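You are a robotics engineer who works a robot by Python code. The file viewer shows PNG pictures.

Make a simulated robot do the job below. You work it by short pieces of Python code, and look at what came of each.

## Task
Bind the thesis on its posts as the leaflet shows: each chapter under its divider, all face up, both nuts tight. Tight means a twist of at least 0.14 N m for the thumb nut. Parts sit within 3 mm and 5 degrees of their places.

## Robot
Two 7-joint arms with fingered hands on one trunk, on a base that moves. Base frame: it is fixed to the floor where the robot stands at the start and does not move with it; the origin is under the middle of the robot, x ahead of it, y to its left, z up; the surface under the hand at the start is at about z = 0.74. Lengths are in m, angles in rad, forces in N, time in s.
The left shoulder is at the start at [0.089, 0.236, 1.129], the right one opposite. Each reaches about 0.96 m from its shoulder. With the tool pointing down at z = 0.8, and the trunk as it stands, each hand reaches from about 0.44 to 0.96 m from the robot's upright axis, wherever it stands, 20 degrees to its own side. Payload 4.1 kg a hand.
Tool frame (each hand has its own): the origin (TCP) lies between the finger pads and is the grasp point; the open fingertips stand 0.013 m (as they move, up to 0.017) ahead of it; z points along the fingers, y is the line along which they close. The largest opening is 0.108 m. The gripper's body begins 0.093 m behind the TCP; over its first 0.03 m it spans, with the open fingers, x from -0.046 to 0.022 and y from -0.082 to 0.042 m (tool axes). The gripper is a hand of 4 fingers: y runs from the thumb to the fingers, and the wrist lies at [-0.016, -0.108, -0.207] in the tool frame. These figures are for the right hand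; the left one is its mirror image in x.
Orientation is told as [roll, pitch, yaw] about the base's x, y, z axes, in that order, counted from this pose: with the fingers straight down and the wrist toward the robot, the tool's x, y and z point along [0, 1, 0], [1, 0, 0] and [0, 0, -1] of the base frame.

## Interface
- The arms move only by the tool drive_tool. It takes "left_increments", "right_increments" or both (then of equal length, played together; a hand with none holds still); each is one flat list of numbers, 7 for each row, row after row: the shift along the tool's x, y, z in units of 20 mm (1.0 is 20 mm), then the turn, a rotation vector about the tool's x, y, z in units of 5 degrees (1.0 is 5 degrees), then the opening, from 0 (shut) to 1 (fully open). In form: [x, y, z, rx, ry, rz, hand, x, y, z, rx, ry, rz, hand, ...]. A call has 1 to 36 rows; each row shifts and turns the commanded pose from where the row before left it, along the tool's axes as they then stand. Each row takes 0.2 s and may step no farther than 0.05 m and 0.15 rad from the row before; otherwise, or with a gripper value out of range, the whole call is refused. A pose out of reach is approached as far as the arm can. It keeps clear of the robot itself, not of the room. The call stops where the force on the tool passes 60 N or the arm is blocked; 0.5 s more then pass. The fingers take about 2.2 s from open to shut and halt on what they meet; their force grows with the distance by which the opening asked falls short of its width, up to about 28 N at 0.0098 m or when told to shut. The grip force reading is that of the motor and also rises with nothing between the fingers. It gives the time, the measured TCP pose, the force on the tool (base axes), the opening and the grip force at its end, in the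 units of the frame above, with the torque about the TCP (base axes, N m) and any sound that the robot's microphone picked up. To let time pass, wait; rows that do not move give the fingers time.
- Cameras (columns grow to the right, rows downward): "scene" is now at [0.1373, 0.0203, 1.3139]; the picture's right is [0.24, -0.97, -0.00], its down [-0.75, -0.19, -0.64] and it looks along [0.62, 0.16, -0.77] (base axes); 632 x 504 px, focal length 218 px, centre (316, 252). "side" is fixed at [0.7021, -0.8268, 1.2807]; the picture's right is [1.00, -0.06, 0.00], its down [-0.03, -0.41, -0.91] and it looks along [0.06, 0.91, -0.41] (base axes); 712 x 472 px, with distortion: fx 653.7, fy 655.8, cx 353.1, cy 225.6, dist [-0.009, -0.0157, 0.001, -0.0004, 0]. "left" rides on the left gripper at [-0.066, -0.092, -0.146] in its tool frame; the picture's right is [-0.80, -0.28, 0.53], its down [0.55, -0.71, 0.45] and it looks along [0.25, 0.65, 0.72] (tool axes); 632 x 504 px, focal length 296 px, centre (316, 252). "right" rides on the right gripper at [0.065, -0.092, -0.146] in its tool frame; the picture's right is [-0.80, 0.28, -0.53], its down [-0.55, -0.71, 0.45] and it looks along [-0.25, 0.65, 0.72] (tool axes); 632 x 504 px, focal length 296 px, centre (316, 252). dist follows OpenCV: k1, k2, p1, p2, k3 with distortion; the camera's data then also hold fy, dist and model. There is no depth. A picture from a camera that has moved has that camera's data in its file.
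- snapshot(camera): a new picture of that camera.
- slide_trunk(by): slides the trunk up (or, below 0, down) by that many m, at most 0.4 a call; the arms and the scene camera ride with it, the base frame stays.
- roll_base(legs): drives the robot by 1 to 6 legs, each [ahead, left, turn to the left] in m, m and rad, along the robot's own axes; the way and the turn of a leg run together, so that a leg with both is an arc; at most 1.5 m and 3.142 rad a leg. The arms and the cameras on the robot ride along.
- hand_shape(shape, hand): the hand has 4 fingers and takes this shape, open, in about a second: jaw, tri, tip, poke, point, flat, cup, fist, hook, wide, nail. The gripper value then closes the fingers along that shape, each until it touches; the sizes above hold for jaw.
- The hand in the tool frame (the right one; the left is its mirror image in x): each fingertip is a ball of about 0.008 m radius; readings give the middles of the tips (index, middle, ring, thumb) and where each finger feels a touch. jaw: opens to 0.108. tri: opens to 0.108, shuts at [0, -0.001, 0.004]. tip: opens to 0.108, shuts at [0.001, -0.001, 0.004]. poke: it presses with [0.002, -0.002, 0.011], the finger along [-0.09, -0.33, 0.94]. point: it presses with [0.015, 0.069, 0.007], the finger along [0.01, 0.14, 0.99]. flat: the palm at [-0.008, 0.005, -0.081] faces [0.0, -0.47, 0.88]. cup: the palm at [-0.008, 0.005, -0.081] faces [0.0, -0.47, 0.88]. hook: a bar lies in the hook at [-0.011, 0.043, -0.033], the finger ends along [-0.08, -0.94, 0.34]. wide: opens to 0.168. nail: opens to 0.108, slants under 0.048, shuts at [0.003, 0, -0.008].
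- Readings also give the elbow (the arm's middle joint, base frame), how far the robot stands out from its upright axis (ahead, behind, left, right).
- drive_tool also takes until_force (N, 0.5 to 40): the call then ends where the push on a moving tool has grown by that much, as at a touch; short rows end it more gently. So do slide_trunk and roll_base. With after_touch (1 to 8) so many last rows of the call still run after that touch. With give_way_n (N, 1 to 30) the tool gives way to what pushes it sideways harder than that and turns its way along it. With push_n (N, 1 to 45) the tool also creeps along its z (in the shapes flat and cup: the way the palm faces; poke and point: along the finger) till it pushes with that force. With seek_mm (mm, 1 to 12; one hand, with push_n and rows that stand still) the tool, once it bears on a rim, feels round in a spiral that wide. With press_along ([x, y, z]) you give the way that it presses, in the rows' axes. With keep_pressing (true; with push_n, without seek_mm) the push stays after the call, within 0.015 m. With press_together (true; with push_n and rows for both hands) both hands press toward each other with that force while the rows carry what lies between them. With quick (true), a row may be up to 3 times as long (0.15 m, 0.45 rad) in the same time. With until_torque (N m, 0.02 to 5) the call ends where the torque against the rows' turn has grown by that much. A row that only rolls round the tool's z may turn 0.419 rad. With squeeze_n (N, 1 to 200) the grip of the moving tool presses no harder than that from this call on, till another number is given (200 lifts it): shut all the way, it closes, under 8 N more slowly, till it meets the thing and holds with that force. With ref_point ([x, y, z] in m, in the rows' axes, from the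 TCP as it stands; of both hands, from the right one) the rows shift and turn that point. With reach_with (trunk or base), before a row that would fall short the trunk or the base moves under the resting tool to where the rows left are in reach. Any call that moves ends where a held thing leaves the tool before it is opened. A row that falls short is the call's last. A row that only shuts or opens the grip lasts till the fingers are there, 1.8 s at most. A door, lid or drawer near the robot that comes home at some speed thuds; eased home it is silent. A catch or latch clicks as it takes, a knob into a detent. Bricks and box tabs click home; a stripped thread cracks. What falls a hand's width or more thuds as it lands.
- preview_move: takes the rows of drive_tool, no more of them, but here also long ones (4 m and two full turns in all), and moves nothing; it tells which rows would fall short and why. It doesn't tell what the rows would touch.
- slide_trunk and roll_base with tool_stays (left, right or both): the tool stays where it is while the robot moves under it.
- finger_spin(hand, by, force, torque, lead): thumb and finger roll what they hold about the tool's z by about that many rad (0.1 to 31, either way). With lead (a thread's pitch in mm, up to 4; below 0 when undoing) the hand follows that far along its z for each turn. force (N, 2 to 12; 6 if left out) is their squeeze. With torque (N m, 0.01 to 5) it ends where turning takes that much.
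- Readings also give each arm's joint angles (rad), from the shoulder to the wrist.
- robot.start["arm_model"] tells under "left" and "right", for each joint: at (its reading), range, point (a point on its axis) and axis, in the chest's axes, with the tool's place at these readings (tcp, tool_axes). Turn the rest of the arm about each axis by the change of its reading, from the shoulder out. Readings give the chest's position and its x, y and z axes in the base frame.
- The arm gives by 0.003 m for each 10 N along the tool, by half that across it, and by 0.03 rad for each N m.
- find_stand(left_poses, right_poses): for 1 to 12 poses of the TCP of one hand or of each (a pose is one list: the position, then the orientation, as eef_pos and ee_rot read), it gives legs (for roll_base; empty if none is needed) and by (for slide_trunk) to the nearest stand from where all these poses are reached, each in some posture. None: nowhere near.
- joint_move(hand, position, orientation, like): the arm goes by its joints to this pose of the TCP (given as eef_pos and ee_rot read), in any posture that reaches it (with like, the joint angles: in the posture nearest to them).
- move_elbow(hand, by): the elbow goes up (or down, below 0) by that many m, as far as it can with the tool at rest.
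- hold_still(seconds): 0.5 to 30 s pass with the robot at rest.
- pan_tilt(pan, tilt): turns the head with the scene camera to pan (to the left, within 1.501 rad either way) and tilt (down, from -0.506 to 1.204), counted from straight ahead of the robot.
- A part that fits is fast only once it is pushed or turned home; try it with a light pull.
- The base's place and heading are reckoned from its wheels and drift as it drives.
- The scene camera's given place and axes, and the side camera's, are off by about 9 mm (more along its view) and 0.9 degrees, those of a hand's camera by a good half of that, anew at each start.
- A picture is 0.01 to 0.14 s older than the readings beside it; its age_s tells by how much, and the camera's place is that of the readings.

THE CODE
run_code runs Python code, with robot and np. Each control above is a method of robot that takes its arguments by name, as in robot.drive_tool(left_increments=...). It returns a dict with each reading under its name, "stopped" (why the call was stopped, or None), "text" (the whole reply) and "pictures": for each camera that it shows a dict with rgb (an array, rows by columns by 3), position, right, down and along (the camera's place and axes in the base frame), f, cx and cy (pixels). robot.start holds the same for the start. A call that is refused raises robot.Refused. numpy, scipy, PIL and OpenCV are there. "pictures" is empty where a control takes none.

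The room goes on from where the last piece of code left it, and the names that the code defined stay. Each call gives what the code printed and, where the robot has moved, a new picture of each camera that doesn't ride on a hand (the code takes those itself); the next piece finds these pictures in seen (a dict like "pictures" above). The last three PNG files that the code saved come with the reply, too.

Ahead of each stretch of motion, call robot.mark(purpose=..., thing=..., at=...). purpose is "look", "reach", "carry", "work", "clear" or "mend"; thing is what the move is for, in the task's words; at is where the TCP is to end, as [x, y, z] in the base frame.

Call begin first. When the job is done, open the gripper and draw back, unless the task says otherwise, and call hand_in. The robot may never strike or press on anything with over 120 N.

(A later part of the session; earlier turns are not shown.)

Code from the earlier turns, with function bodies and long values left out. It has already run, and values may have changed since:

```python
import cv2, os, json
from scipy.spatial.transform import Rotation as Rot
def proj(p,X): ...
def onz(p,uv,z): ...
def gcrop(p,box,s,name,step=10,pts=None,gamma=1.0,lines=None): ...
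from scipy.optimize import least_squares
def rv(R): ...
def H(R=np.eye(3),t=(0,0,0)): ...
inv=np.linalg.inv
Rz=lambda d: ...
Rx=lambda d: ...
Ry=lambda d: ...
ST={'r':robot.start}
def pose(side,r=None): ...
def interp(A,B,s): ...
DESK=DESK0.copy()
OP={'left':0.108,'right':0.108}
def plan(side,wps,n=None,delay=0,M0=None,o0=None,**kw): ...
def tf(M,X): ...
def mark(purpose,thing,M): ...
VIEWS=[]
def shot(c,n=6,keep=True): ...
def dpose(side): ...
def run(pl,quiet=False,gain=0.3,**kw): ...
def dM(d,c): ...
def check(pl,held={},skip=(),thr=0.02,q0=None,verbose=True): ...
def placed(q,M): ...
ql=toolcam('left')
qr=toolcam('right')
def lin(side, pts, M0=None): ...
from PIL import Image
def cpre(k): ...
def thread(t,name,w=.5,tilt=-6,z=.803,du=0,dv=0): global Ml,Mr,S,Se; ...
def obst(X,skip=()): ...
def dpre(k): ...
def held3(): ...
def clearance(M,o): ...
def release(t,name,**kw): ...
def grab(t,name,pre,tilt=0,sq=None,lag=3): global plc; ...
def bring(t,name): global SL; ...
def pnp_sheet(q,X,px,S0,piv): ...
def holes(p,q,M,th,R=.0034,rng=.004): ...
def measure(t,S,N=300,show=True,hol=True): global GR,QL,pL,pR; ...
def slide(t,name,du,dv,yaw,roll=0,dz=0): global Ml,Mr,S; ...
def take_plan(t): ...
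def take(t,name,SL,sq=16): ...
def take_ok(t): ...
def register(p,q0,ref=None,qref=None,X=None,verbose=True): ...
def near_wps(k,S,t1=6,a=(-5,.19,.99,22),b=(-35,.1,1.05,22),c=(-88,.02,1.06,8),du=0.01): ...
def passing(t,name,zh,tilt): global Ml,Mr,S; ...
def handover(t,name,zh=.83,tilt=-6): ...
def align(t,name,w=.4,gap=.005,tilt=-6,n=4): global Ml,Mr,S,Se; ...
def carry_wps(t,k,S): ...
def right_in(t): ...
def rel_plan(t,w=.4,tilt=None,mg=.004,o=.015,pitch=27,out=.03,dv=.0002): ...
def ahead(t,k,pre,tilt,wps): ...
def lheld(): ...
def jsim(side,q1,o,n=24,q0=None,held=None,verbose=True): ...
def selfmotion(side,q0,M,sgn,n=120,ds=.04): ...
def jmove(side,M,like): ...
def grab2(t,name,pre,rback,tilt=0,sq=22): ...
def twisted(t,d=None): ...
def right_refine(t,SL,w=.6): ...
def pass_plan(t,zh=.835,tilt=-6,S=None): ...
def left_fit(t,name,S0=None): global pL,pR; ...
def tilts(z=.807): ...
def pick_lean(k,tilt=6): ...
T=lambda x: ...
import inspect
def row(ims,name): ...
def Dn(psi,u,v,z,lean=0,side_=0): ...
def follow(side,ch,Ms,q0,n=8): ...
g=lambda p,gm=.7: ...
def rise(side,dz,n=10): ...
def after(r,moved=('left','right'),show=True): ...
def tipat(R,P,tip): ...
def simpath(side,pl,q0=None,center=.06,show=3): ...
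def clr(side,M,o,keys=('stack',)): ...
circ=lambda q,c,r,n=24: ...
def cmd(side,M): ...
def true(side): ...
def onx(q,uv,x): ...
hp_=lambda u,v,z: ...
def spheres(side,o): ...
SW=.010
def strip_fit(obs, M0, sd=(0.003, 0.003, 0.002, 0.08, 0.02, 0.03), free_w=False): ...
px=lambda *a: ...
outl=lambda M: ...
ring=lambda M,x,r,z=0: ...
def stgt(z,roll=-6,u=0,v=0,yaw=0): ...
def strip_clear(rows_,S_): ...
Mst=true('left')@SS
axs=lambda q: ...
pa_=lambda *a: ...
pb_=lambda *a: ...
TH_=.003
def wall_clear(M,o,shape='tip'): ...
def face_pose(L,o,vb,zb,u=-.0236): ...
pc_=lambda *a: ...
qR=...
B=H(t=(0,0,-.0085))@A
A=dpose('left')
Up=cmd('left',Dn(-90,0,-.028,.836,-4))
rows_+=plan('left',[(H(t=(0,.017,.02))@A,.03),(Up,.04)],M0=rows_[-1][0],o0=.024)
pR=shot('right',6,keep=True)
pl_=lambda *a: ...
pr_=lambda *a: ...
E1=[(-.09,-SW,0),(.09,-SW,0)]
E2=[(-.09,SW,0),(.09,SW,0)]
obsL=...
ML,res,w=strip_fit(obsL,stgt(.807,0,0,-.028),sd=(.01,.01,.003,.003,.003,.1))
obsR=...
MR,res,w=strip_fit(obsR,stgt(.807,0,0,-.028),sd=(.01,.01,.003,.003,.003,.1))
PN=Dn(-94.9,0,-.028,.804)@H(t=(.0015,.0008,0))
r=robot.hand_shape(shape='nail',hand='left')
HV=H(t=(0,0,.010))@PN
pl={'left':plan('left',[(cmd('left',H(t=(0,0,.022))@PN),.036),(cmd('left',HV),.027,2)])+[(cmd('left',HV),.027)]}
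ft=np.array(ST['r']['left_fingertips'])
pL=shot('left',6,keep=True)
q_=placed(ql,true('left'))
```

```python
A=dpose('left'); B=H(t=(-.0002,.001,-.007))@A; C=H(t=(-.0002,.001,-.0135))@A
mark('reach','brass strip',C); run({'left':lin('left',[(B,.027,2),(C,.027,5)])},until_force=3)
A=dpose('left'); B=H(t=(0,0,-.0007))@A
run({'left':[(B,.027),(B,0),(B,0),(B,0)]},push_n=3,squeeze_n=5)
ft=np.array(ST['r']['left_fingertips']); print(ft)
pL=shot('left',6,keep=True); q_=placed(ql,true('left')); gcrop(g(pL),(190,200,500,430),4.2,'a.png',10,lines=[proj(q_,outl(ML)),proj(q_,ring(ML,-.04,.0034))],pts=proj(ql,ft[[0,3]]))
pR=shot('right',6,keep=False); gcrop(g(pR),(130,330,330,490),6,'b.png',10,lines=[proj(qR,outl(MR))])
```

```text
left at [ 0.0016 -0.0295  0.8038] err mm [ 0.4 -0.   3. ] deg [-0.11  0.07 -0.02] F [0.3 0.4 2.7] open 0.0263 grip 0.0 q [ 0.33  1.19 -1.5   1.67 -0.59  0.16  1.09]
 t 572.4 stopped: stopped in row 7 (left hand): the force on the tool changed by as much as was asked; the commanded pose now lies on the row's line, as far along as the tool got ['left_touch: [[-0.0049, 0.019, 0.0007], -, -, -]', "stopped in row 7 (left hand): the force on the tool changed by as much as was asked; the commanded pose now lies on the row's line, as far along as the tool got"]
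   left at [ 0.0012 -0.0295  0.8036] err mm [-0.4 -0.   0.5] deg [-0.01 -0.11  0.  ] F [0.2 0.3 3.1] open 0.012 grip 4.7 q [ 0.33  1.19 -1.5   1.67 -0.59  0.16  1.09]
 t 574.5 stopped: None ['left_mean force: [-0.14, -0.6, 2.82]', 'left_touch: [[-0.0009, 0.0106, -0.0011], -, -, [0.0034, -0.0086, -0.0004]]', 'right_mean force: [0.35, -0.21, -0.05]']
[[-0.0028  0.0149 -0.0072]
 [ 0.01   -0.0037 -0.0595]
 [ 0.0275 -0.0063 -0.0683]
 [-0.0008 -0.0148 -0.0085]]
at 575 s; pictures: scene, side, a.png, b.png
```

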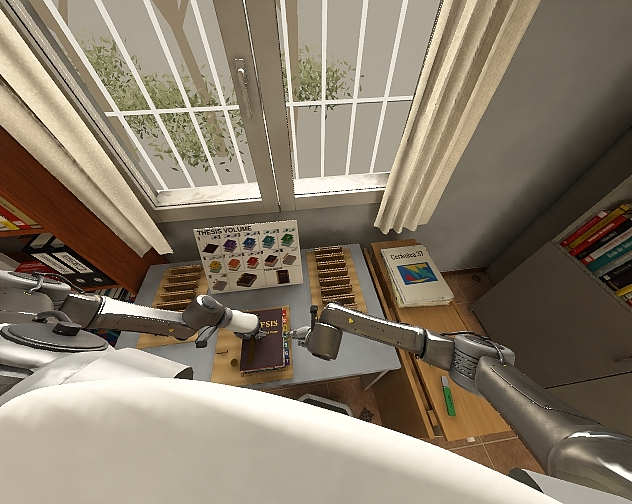

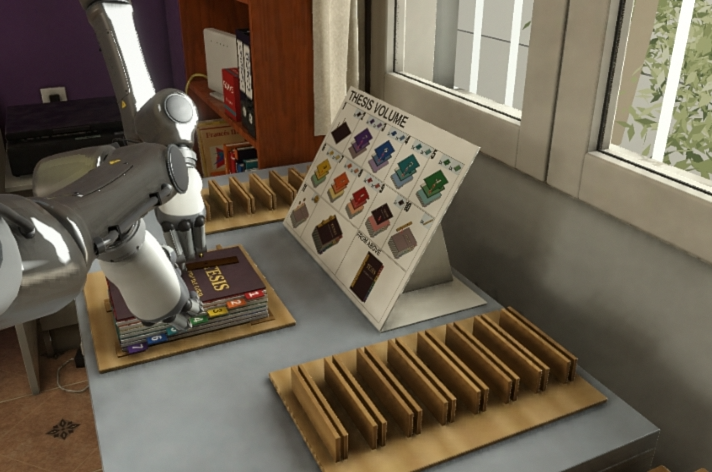

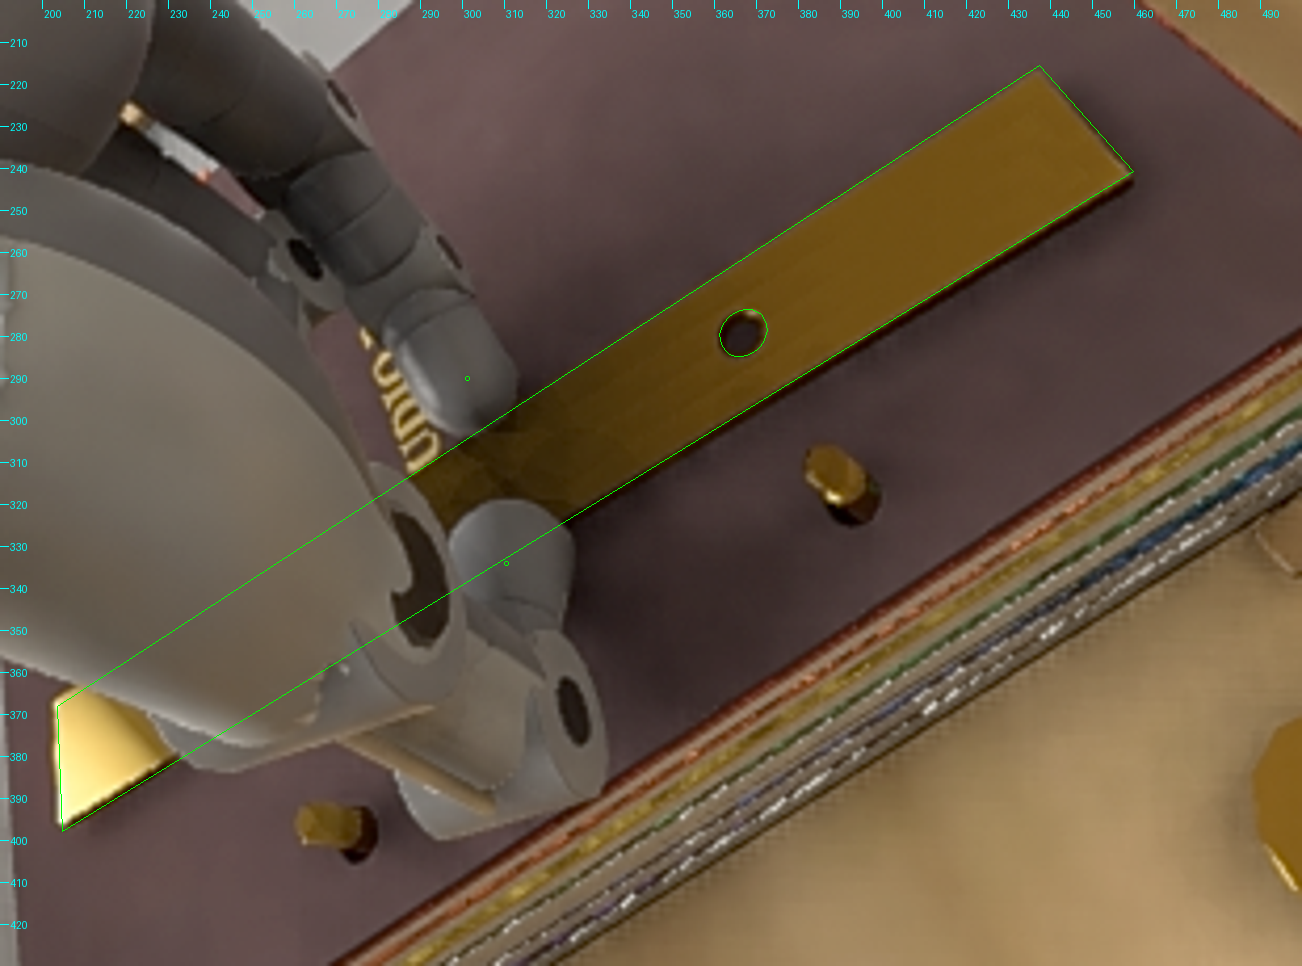

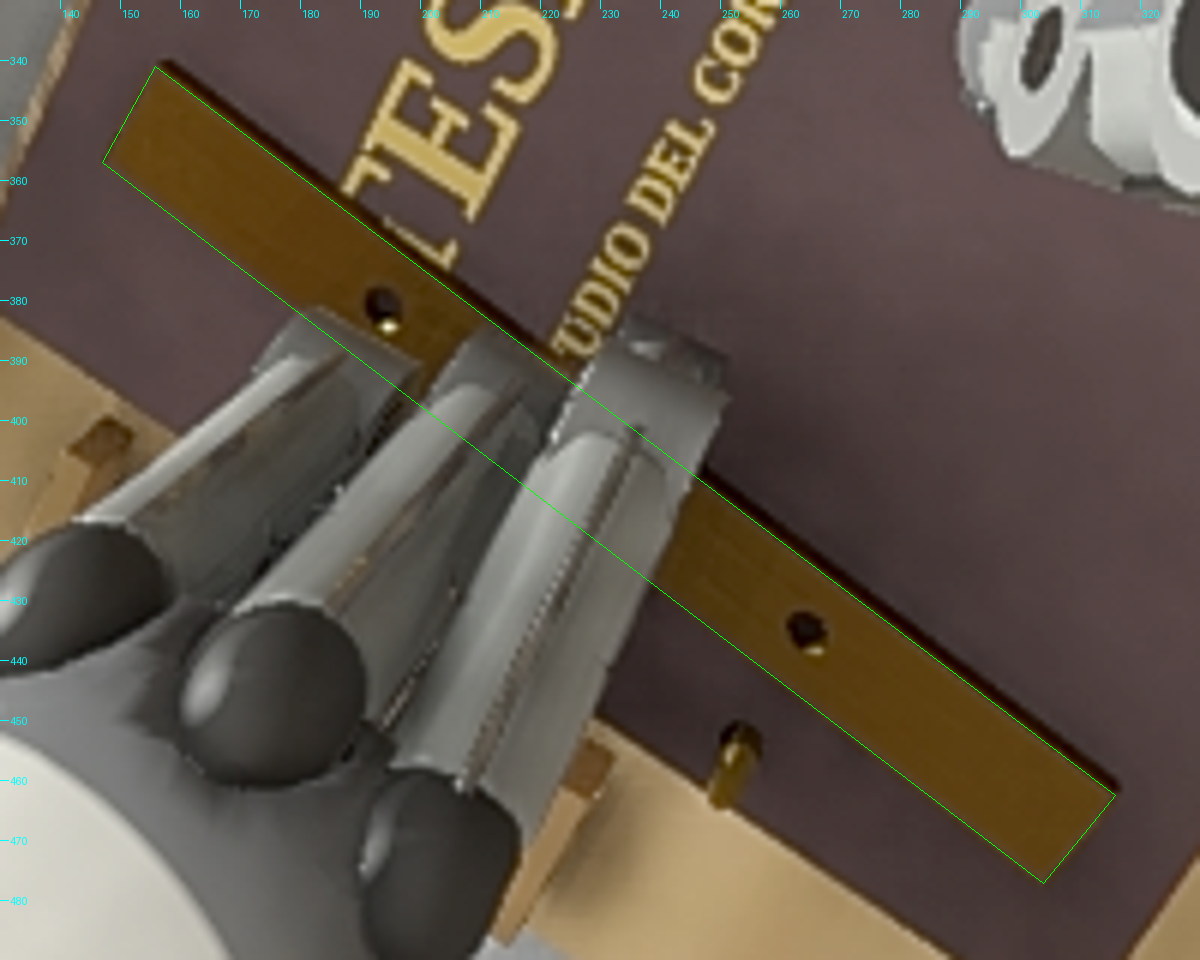

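```python
A=dpose('left'); SS=inv(true('left'))@ML
rows_=[(H(t=(0,0,z))@A,0) for z in (.003,.008,.013,.0165)]
mark('carry','brass strip onto the posts',H(t=(0,.028,0))@rows_[-1][0]); run({'left':rows_},gain=.8)
ft=np.array(ST['r']['left_fingertips']); print(ft)
pL=shot('left',6,keep=True); q_=placed(ql,true('left')); gcrop(g(pL),(190,200,500,430),4.2,'a.png',10,lines=[proj(ql,outl(SS)),proj(ql,ring(SS,-.04,.0034))],pts=proj(ql,ft[[0,3]]))
pR=shot('right',6,keep=False); gcrop(g(pR),(120,340,330,504),6,'b.png',10)
```

```text
left at [ 0.0012 -0.0284  0.8202] err mm [0.  1.2 0.1] deg [ 0.11 -0.01 -0.  ] F [ 0.1 -0.4 -1.6] open 0.011 grip 4.6 q [ 0.35  1.23 -1.53  1.72 -0.6   0.14  1.11]
 t 575.8 stopped: None ['left_touch: [[0.003, 0.0096, 0.0004], -, -, [0.0037, -0.0103, -0.0009]]']
[[-0.0038  0.014  -0.0076]
 [ 0.009  -0.0032 -0.0603]
 [ 0.0272 -0.0063 -0.0697]
 [-0.0008 -0.0148 -0.0085]]
at 576 s; pictures: scene, side, a.png, b.png
```

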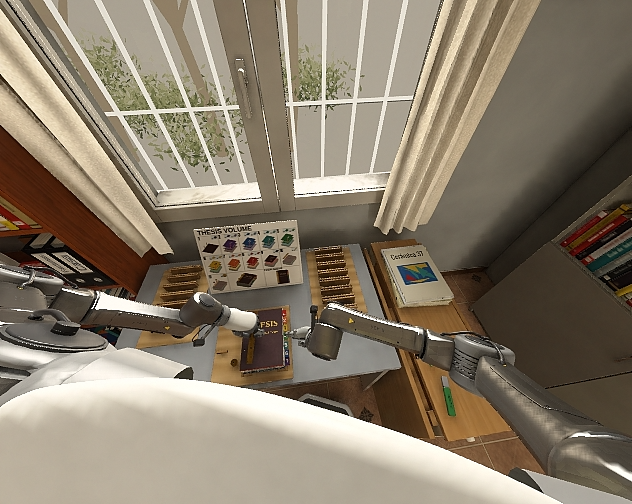

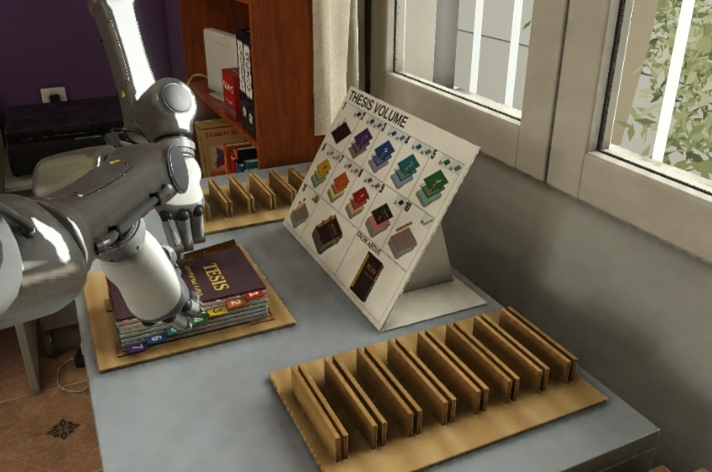

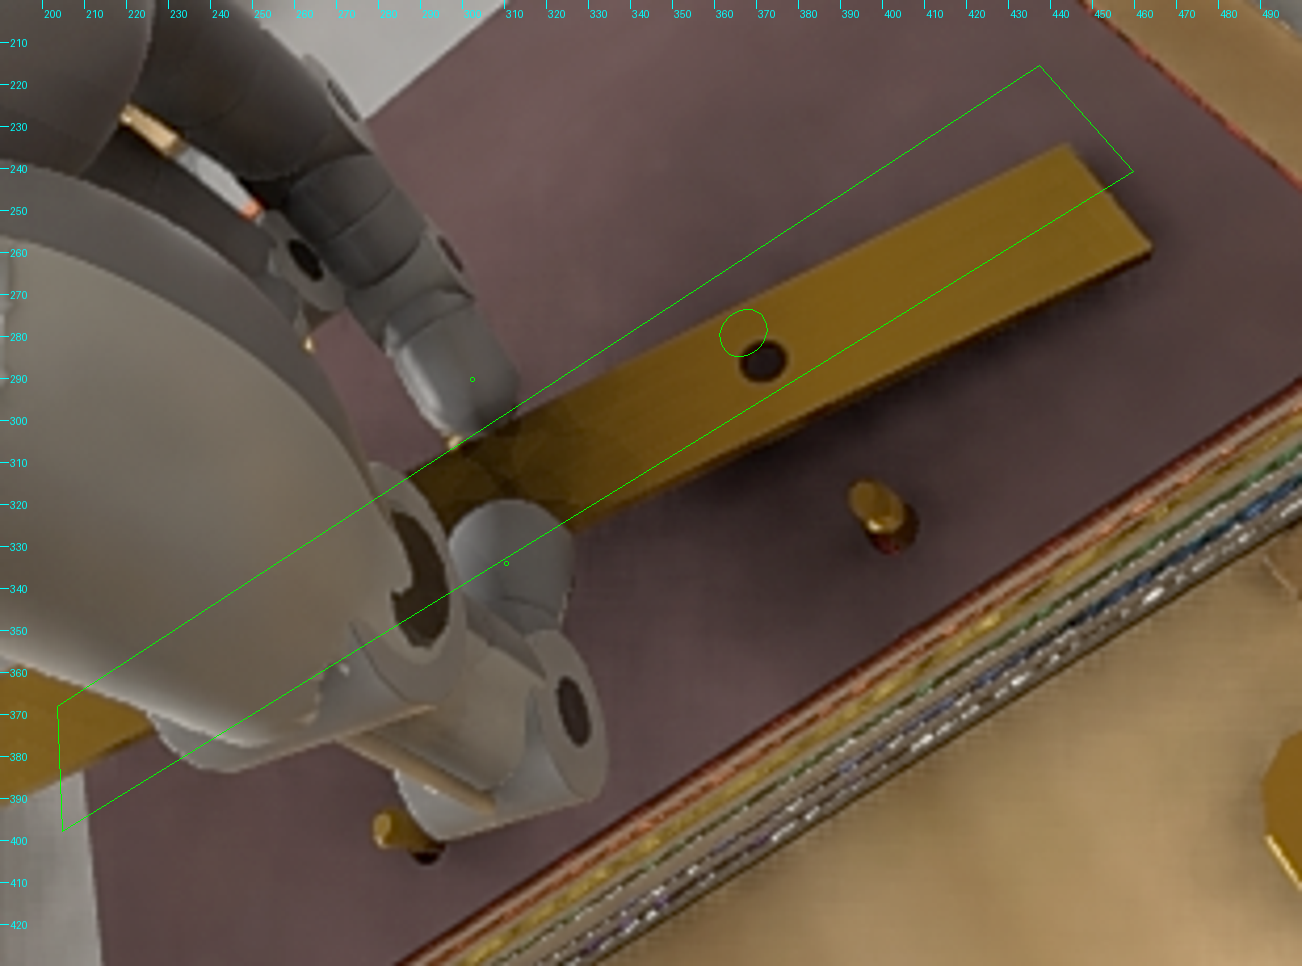

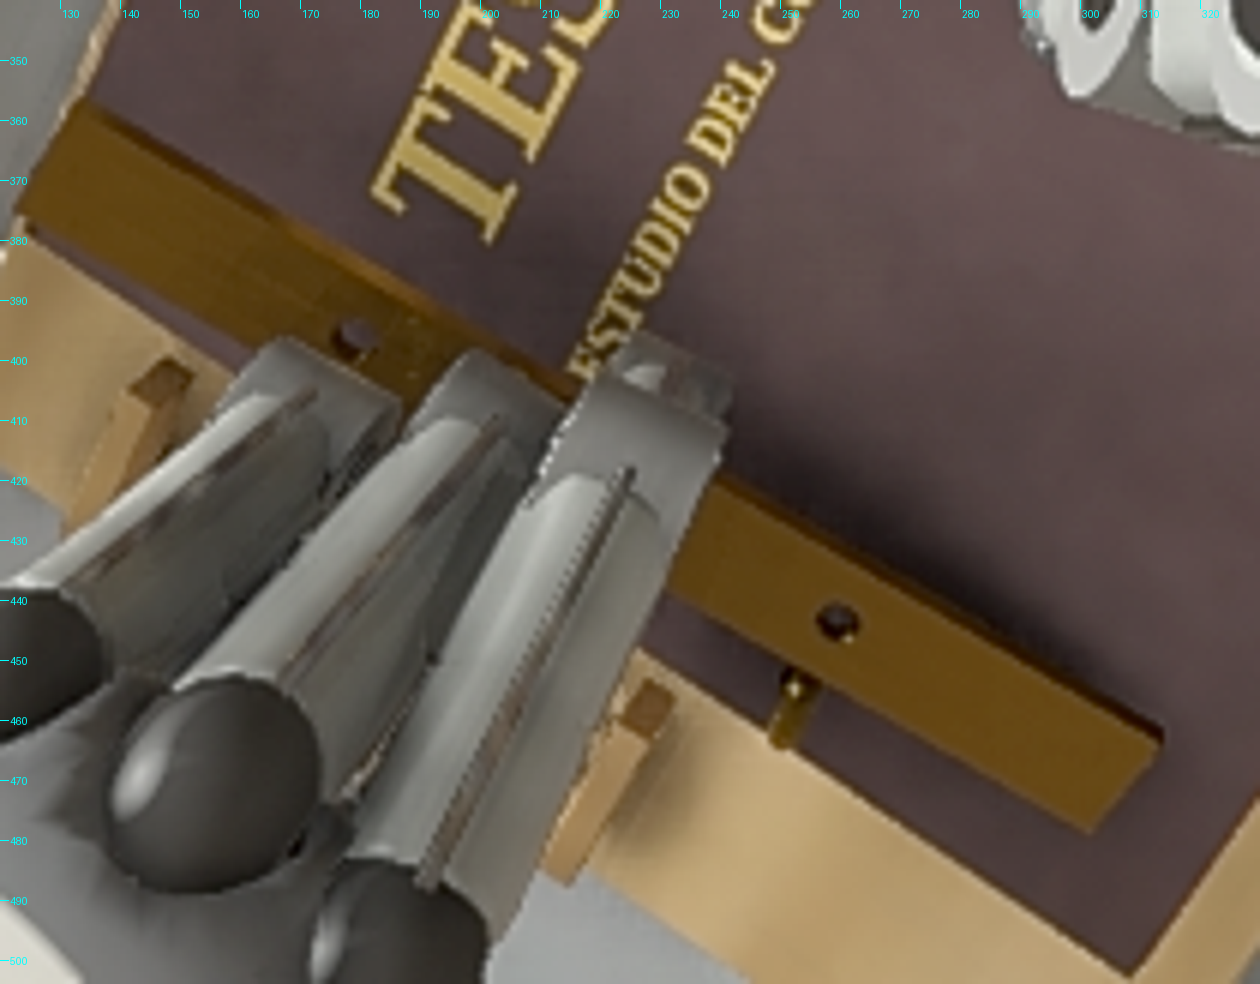

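```python
from scipy.ndimage import map_coordinates, gaussian_filter
def yel(p,s=.6):
    a=p['rgb'].astype(float); return gaussian_filter((a[...,0]*.3+a[...,1]*.7-a[...,2])/(a.sum(2)/3+25)*60,s)
def smp1(im,uv): return map_coordinates(im,[uv[...,1]-.5,uv[...,0]-.5],order=1,mode='nearest')
def strip_pts():
    P=[];N=[]
    for x in np.linspace(-.086,.086,44):
        for sg in (-1,1): P.append((x,sg*SW,0)); N.append((0,sg,0))
    for y in np.linspace(-.007,.007,6):
        for sg in (-1,1): P.append((sg*.09,y,0)); N.append((sg,0,0))
    return np.array(P,float),np.array(N,float)
SP_,SN_=strip_pts()
def handmask(p):
    m=np.zeros((504,632),np.uint8)
    cv2.fillPoly(m,[np.int32([(0,150),(250,150),(280,205),(305,265),(318,288),(312,304),(296,308),(284,300),(286,312),(300,315),(318,316),(329,328),(329,350),(337,365),(336,392),(292,404),(278,384),(240,388),(220,375),(180,355),(0,470)])],1); return m
def edges(p,q,M,mask,rng=3,thr=5):
    im=yel(p); X=tf(M,SP_); a=proj(q,X); n=proj(q,tf(M,SP_+SN_*.001))-a
    t=proj(q,tf(M,SP_+np.cross(SN_,[0,0,1.])*.001))-a; t/=np.linalg.norm(t,axis=1)[:,None]; n=n-(n*t).sum(1)[:,None]*t; n/=np.linalg.norm(n,axis=1)[:,None]
    s=np.arange(-rng-1,rng+1.01,.25); prof=np.mean([smp1(im,a[:,None]+n[:,None]*s[None,:,None]+t[:,None]*k) for k in (-1,0,1)],0)
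    gr=-(prof[:,4:]-prof[:,:-4]); ss=s[2:-2]; j=gr.argmax(1); out=[]
    for i in range(len(a)):
        w=np.maximum(gr[i]-gr[i,j[i]]*.7,0)*(np.abs(ss-ss[j[i]])<1.3)
        if gr[i,j[i]]<thr or j[i] in (0,len(ss)-1) or w.sum()==0: continue
        e=a[i]+n[i]*(w@ss)/w.sum()
        if not(3<e[0]<629 and 3<e[1]<501) or (mask is not None and mask[int(e[1]),int(e[0])]): continue
        out.append((i,e,n[i]))
    return out
def auto_strip(views,M0,sd=(.002,.002,.0012,.06,.1,.1),rngs=(4,2.5,1.5)):
    M=M0
    for rng in rngs:
        Es=[edges(p,q,M,m,rng) for p,q,m in views]
        def f(d,pr=True):
            Mm=M0@dM(d,np.zeros(3)); r=np.concatenate([((proj(q,tf(Mm,SP_[[e[0] for e in E]]))-np.array([e[1] for e in E]))*np.array([e[2] for e in E])).sum(1) for (p,q,m),E in zip(views,Es)])
            return np.r_[np.sign(r)*np.sqrt(np.log1p((r/.35)**2))*.6,d/np.array(sd)] if pr else r
        d0=inv(M0)@M; s=least_squares(f,np.r_[d0[:3,3],rv(d0[:3,:3])],x_scale=.001); M=M0@dM(s.x,np.zeros(3))
    r=f(s.x,False); return M,{'n':[len(E) for E in Es],'inl':int((abs(r)<.6).sum()),'rms':round(float(np.sqrt(np.mean(r[abs(r)<.6]**2))),2)},Es
eul=lambda M:Rot.from_matrix(M[:3,:3]).as_euler('xyz',degrees=True).round(2)
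obs=[(q_,'p',(-.09,-SW,0),pl_(1069,143)),(q_,'p',(-.09,SW,0),pl_(1153,244)),(q_,'p',(-.04,0,0),pl_(763,360)),(q_,'l',E1,pl_(405,473)),(q_,'l',E2,pl_(580,520)),(q_,'l',E2,pl_(25,795))]
M1,res,w=strip_fit(obs,true('left')@SS@H(Ry(-10)),sd=(.002,.001,.001,.05,.1,.1)); print(M1[:3,3],eul(M1),res)
HM=handmask(pL); M2,info,Es=auto_strip([(pL,q_,HM)],M1); print(M2[:3,3],eul(M2),info,tf(M2,[(-.09,0,-TH_),(-.04,0,-TH_),(.04,0,-TH_)]))
print('tips',onz(q_,pl_(868,499),.815),onz(q_,pl_(388,830),.815))
gcrop(g(pL),(160,210,480,430),4.2,'a.png',10,lines=[proj(q_,outl(M2)),proj(q_,ring(M2,-.04,.0034))],pts=[e[1] for e in Es[0]])
gcrop(g(pR),(110,340,330,504),5.5,'b.png',10,lines=[proj(qR,outl(MR@inv(ML)@M2)),proj(qR,ring(MR@inv(ML)@M2,-.04,.0034)),proj(qR,ring(MR@inv(ML)@M2,.04,.0034))])
```

```text
[ 0.0002 -0.0265  0.8226] [ 2.47 -9.94 -5.45] [-0.8 -0.3  0.1 -0.   0.2  0.2  0.1  0.5 -0.6]
[ 0.0002 -0.0265  0.8226] [ 2.47 -9.94 -5.45] {'n': [49], 'inl': 30, 'rms': 0.28} [[-0.0875 -0.018   0.8041]
 [-0.0385 -0.0227  0.8127]
 [ 0.0399 -0.0302  0.8266]]
tips [-0.0404  0.0014  0.815 ] [0.0392 0.0013 0.815 ]
at 576 s; pictures: a.png, b.png
```

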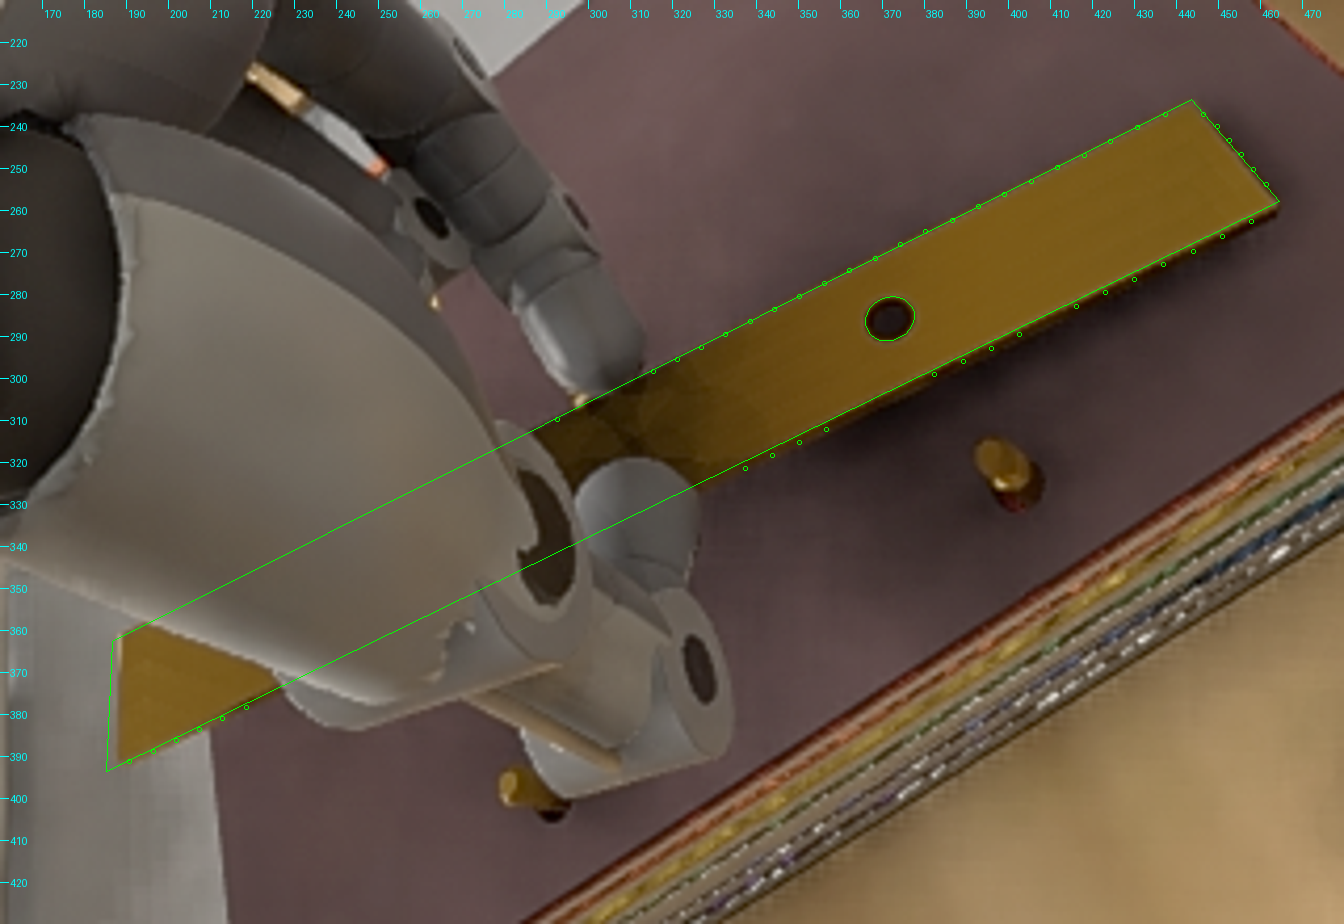

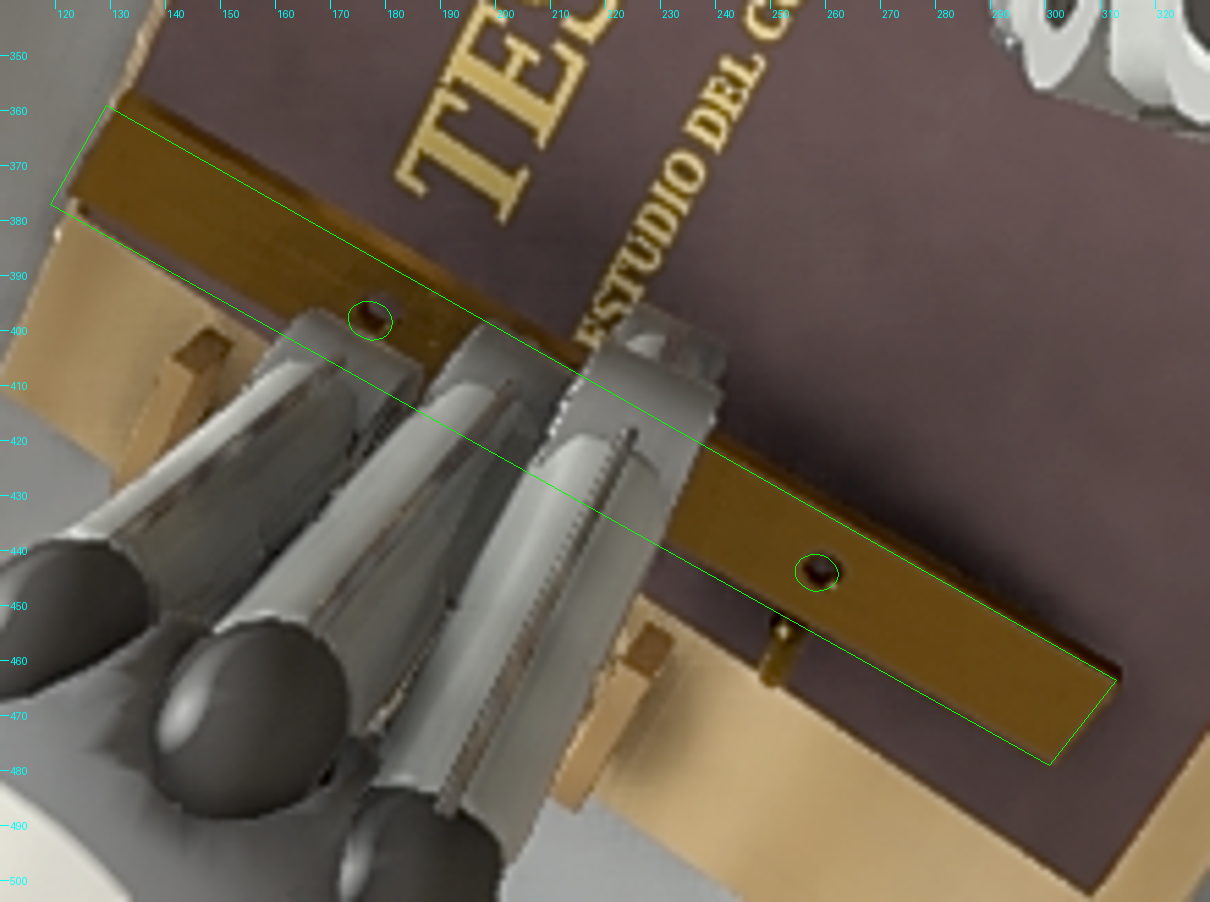

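```python
SP_=SP_.copy(); SP_[SN_[:,1]>.5,2]=-TH_   # the left camera sees the +v side face too
pq_=lambda *a:np.array(a)/4.2+[160,210]
obs+=[(q_,'p',(.09,-SW,0),pq_(123,633)),(q_,'p',(.09,SW,0),pq_(119,762))]
M1,res,w=strip_fit(obs,M1,sd=(.002,.001,.001,.05,.1,.1)); print(M1[:3,3],eul(M1),res)
M2,info,Es=auto_strip([(pL,q_,HM)],M1,rngs=(2,1.5)); print(M2[:3,3],eul(M2),info,tf(M2,[(-.09,0,-TH_),(-.04,0,-TH_),(.04,0,-TH_)]))
SS=inv(true('left'))@M2; PIV=tf(inv(SS),[(.0035,0,0)])[0]; print('pivot in strip frame',PIV)
ZC=tf(M2,[(-.09,0,-TH_)])[0][2]
def tilted(hole_z,u,v,yaw=0,roll=0):
    # strip pose: near end on the cover, underside of the near hole at height hole_z over (u,v)
    th=np.degrees(np.arcsin((hole_z-ZC)/.05)); R_=Rz(yaw)@Ry(-th)@Rx(roll); return tipat(R_,(u,v,hole_z),(-.04,0,-TH_)),th
def hand_for(Mst,rel):
    # tool pose with the strip pitched by rel degrees more about the pinch than it is now
    S_=SS@H(t=PIV)@H(Ry(-rel))@H(t=-PIV); return Mst@inv(S_)
T1,th=tilted(ZC+.0145,-.0404,.0008,0,1); G=hand_for(T1,1); print(th,G.round(4))
A=dpose('left'); Gc=cmd('left',G); m_=interp(A,Gc,.3); m_[2,3]=Gc[2,3]
rows_=plan('left',[(m_,0,2),(Gc,0,2.5)],step=.03); print(len(rows_),[np.round(r_[0][:3,3],4).tolist() for r_ in rows_])
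```

```text
[ 0.0003 -0.0273  0.8216] [ 2.39 -9.03 -6.14] [-0.4 -0.5  0.2  0.2  0.1  0.1 -0.1  0.2 -1.4  0.3  0.3 -0.2  0.1]
[ 0.0003 -0.0273  0.8216] [ 2.39 -9.03 -6.14] {'n': [59], 'inl': 40, 'rms': 0.35} [[-0.0876 -0.0177  0.8045]
 [-0.0385 -0.023   0.8124]
 [ 0.04   -0.0314  0.8249]]
pivot in strip frame [ 0.0042 -0.0002 -0.0016]
16.857956022497095 [[ 0.9925  0.0142  0.1217 -0.002 ]
 [ 0.0173 -0.9996 -0.0243  0.0005]
 [ 0.1213  0.0262 -0.9923  0.8328]
 [ 0.      0.      0.      1.    ]]
6 [[0.001, -0.0271, 0.8223], [0.0004, -0.0217, 0.8283], [-0.0005, -0.0139, 0.8319], [-0.0013, -0.006, 0.8323], [-0.0019, -0.0014, 0.8323], [-0.002, -0.0005, 0.8323]]
at 576 s; pictures: none, as the robot has not moved
```

```python
src=inspect.getsource(auto_strip).replace("np.r_[d0[:3,3],rv(d0[:3,:3])],x_scale","np.r_[d0[:3,3],rv(d0[:3,:3])]+1e-4,x_scale"); exec(src)
M2,info,Es=auto_strip([(pL,q_,HM)],M1,rngs=(2,1.5)); print(M2[:3,3],eul(M2),info,tf(M2,[(-.09,0,-TH_),(-.04,0,-TH_),(.04,0,-TH_)]))
M2=interp(M1,M2,.6); SS=inv(true('left'))@M2; PIV=tf(inv(SS),[(.0035,0,0)])[0]; ZC=.8042
T1,th=tilted(ZC+.0143,-.0404,.0008,0,1); G=hand_for(T1,1); Gc=cmd('left',G); A=dpose('left'); m_=interp(A,Gc,.15); m_[2,3]=Gc[2,3]
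rows_=plan('left',[(m_,0,3),(Gc,0,3)],step=.03); print(th,len(rows_))
mark('carry','brass strip onto the posts',Gc); run({'left':rows_},gain=.8)
def look_strip(M0=None,rng=(4,2.5,1.5)):
    global pL,pR,q_,SS,Mst
    pL=shot('left',6,keep=False); pR=shot('right',6,keep=False); q_=placed(ql,true('left'))
    Mst,info,Es=auto_strip([(pL,q_,HM)],true('left')@SS if M0 is None else M0,rngs=rng); SS=inv(true('left'))@Mst
    print(' strip',Mst[:3,3],eul(Mst),info,'end/holes underside',tf(Mst,[(-.09,0,-TH_),(-.04,0,-TH_),(.04,0,-TH_)]).round(4).tolist())
    hc=proj(q_,tf(Mst,[(-.04,0,0)]))[0].astype(int)
    gcrop(g(pL),(160,210,480,430),4.2,'a.png',10,lines=[proj(q_,outl(Mst)),proj(q_,ring(Mst,-.04,.0034))],pts=[e[1] for e in Es[0]])
    row([gcrop(g(pL),(hc[0]-22,hc[1]-18,hc[0]+26,hc[1]+30),14,None,5,lines=[proj(q_,ring(Mst,-.04,.0034,-TH_))]),gcrop(g(pR),(225,425,285,485),11,None,10)],'b.png')
look_strip(T1)
```

```text
[-0.0002 -0.0277  0.8213] [ 5.45 -9.76 -5.76] {'n': [60], 'inl': 53, 'rms': 0.24} [[-0.0879 -0.0186  0.8031]
 [-0.0389 -0.0235  0.8116]
 [ 0.0396 -0.0315  0.8251]]
16.618632659596216 7
   left at [-0.0013 -0.0024  0.8302] err mm [ 0.4 -2.1 -1.6] deg [ 0.14  0.11 -0.19] F [ 0.6  0.7 -0.6] open 0.0109 grip 5.4 q [ 0.01  1.25 -1.17  1.77 -0.57  0.12  0.93]
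 t 577.7 stopped: None ['left_touch: [[0.0037, 0.0107, 0.0002], -, -, [0.0037, -0.0104, 0.0001]]']
 strip [-0.0019  0.0004  0.8335] [ -0.25 -14.24  -1.96] {'n': [57], 'inl': 54, 'rms': 0.24} end/holes underside [[-0.0883, 0.0034, 0.8085], [-0.0399, 0.0017, 0.8208], [0.0376, -0.001, 0.8405]]
at 578 s; pictures: scene, side, a.png, b.png
```

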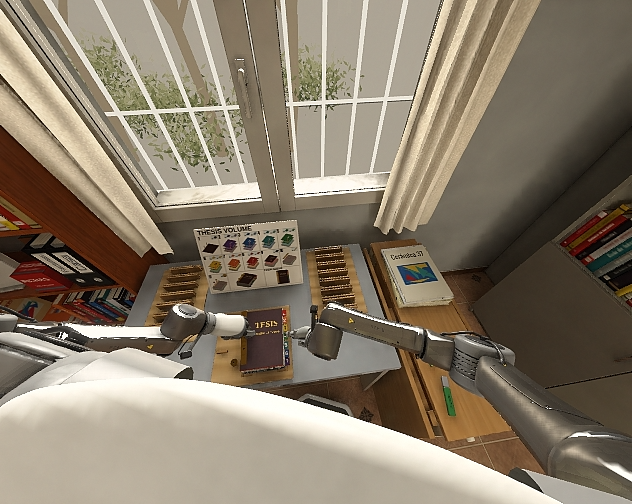

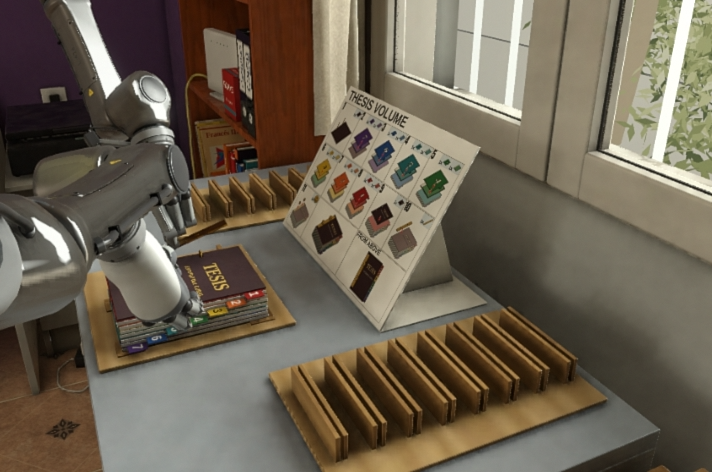

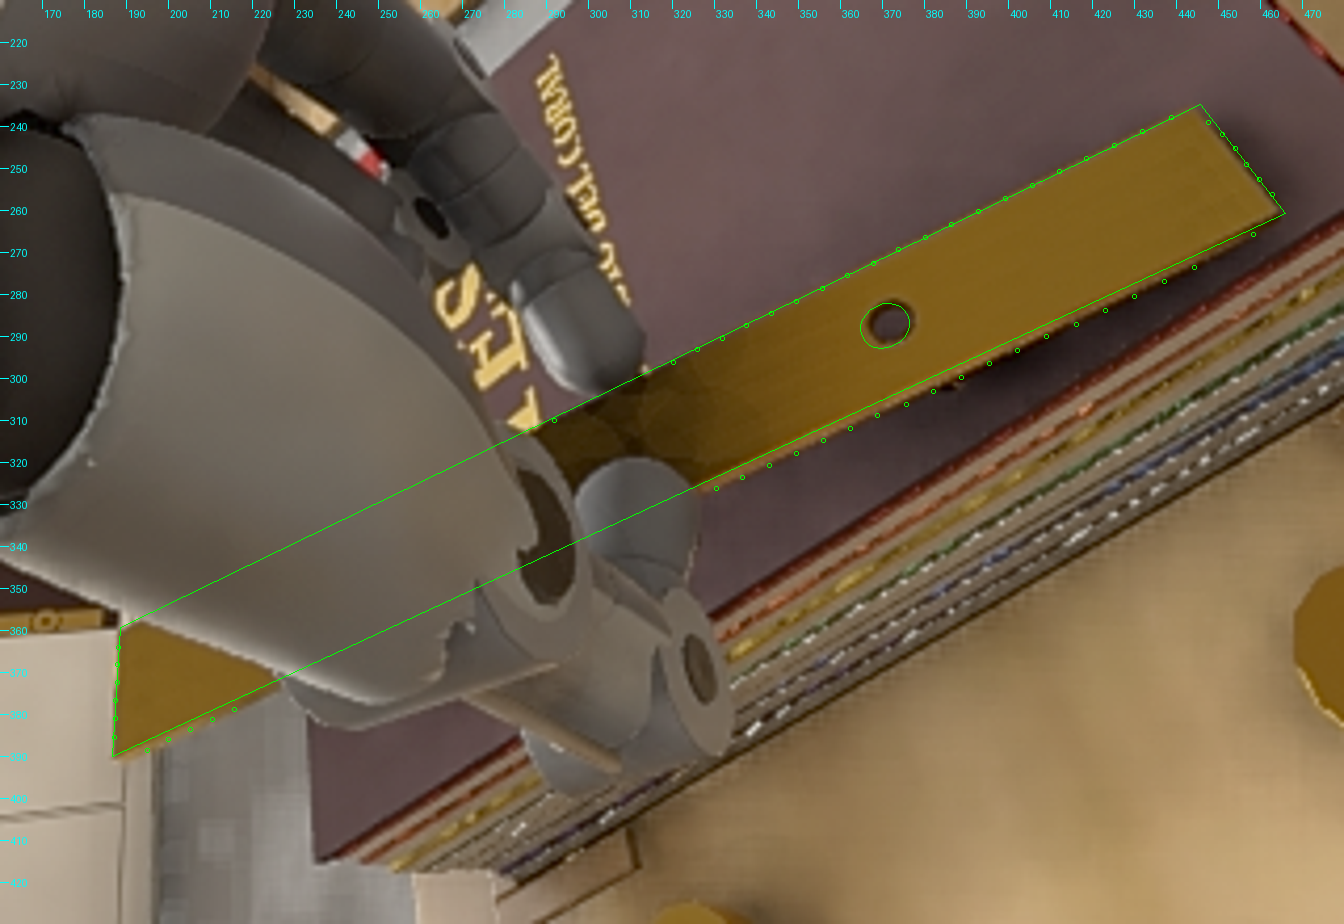

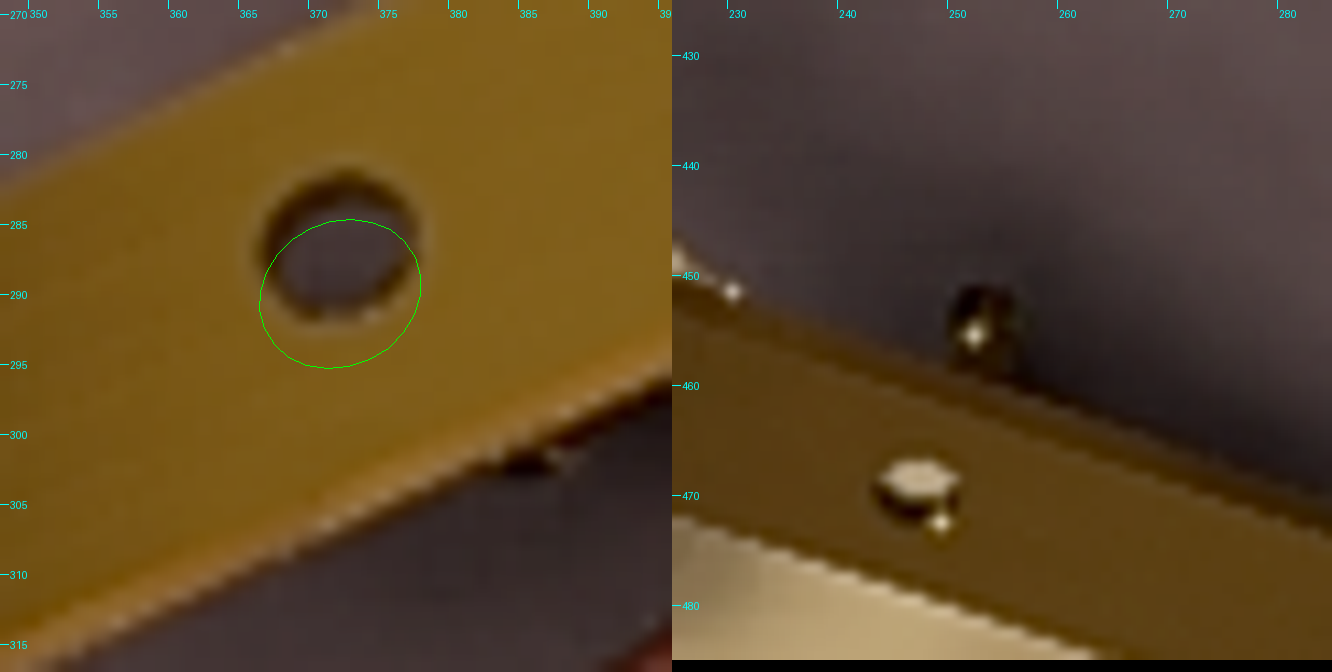

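```python
for i,p in enumerate(VIEWS):
    if i>=20: print(i,p['cam'],p['r']['time_s'])
def qof(p):
    return placed(ql,H(t=(0,.001,.0005))@inv(DESK)@pose('left',p['r'])) if p['cam']=='left' else placed(qr,inv(DESK)@pose('right',p['r']))
def crop_at(p,X,w,s,step=5,q=None,**kw):
    c_=proj(q or qof(p),np.array([X]))[0].astype(int); return gcrop(g(p),(c_[0]-w,c_[1]-w,c_[0]+w,c_[1]+w),s,None,step,**kw)
def grid(ims,n,name):
    w=max(i.width for i in ims); h=max(i.height for i in ims); o=Image.new('RGB',(w*n,h*((len(ims)+n-1)//n)))
    for k,i in enumerate(ims): o.paste(i,((k%n)*w,(k//n)*h))
    o.save(name)
ids=[i for i,p in enumerate(VIEWS) if i>=20]
iR=[i for i in ids if VIEWS[i]['cam']=='right'][0]; iL=[i for i in ids if VIEWS[i]['cam']=='left']
print(iR,iL)
grid([crop_at(VIEWS[i],(u,0,.8095),15,14) for i in (iR,iL[2],iL[-2]) for u in (-.04,.04)],3,'a.png')
```

```text
20 left 550.5
21 right 550.5
22 scene 550.5
23 left 554.7
24 left 562.2
25 left 566.4
26 right 566.4
27 left 570.4
28 left 574.5
29 left 575.8
21 [20, 23, 24, 25, 27, 28, 29]
at 578 s; pictures: a.png
```

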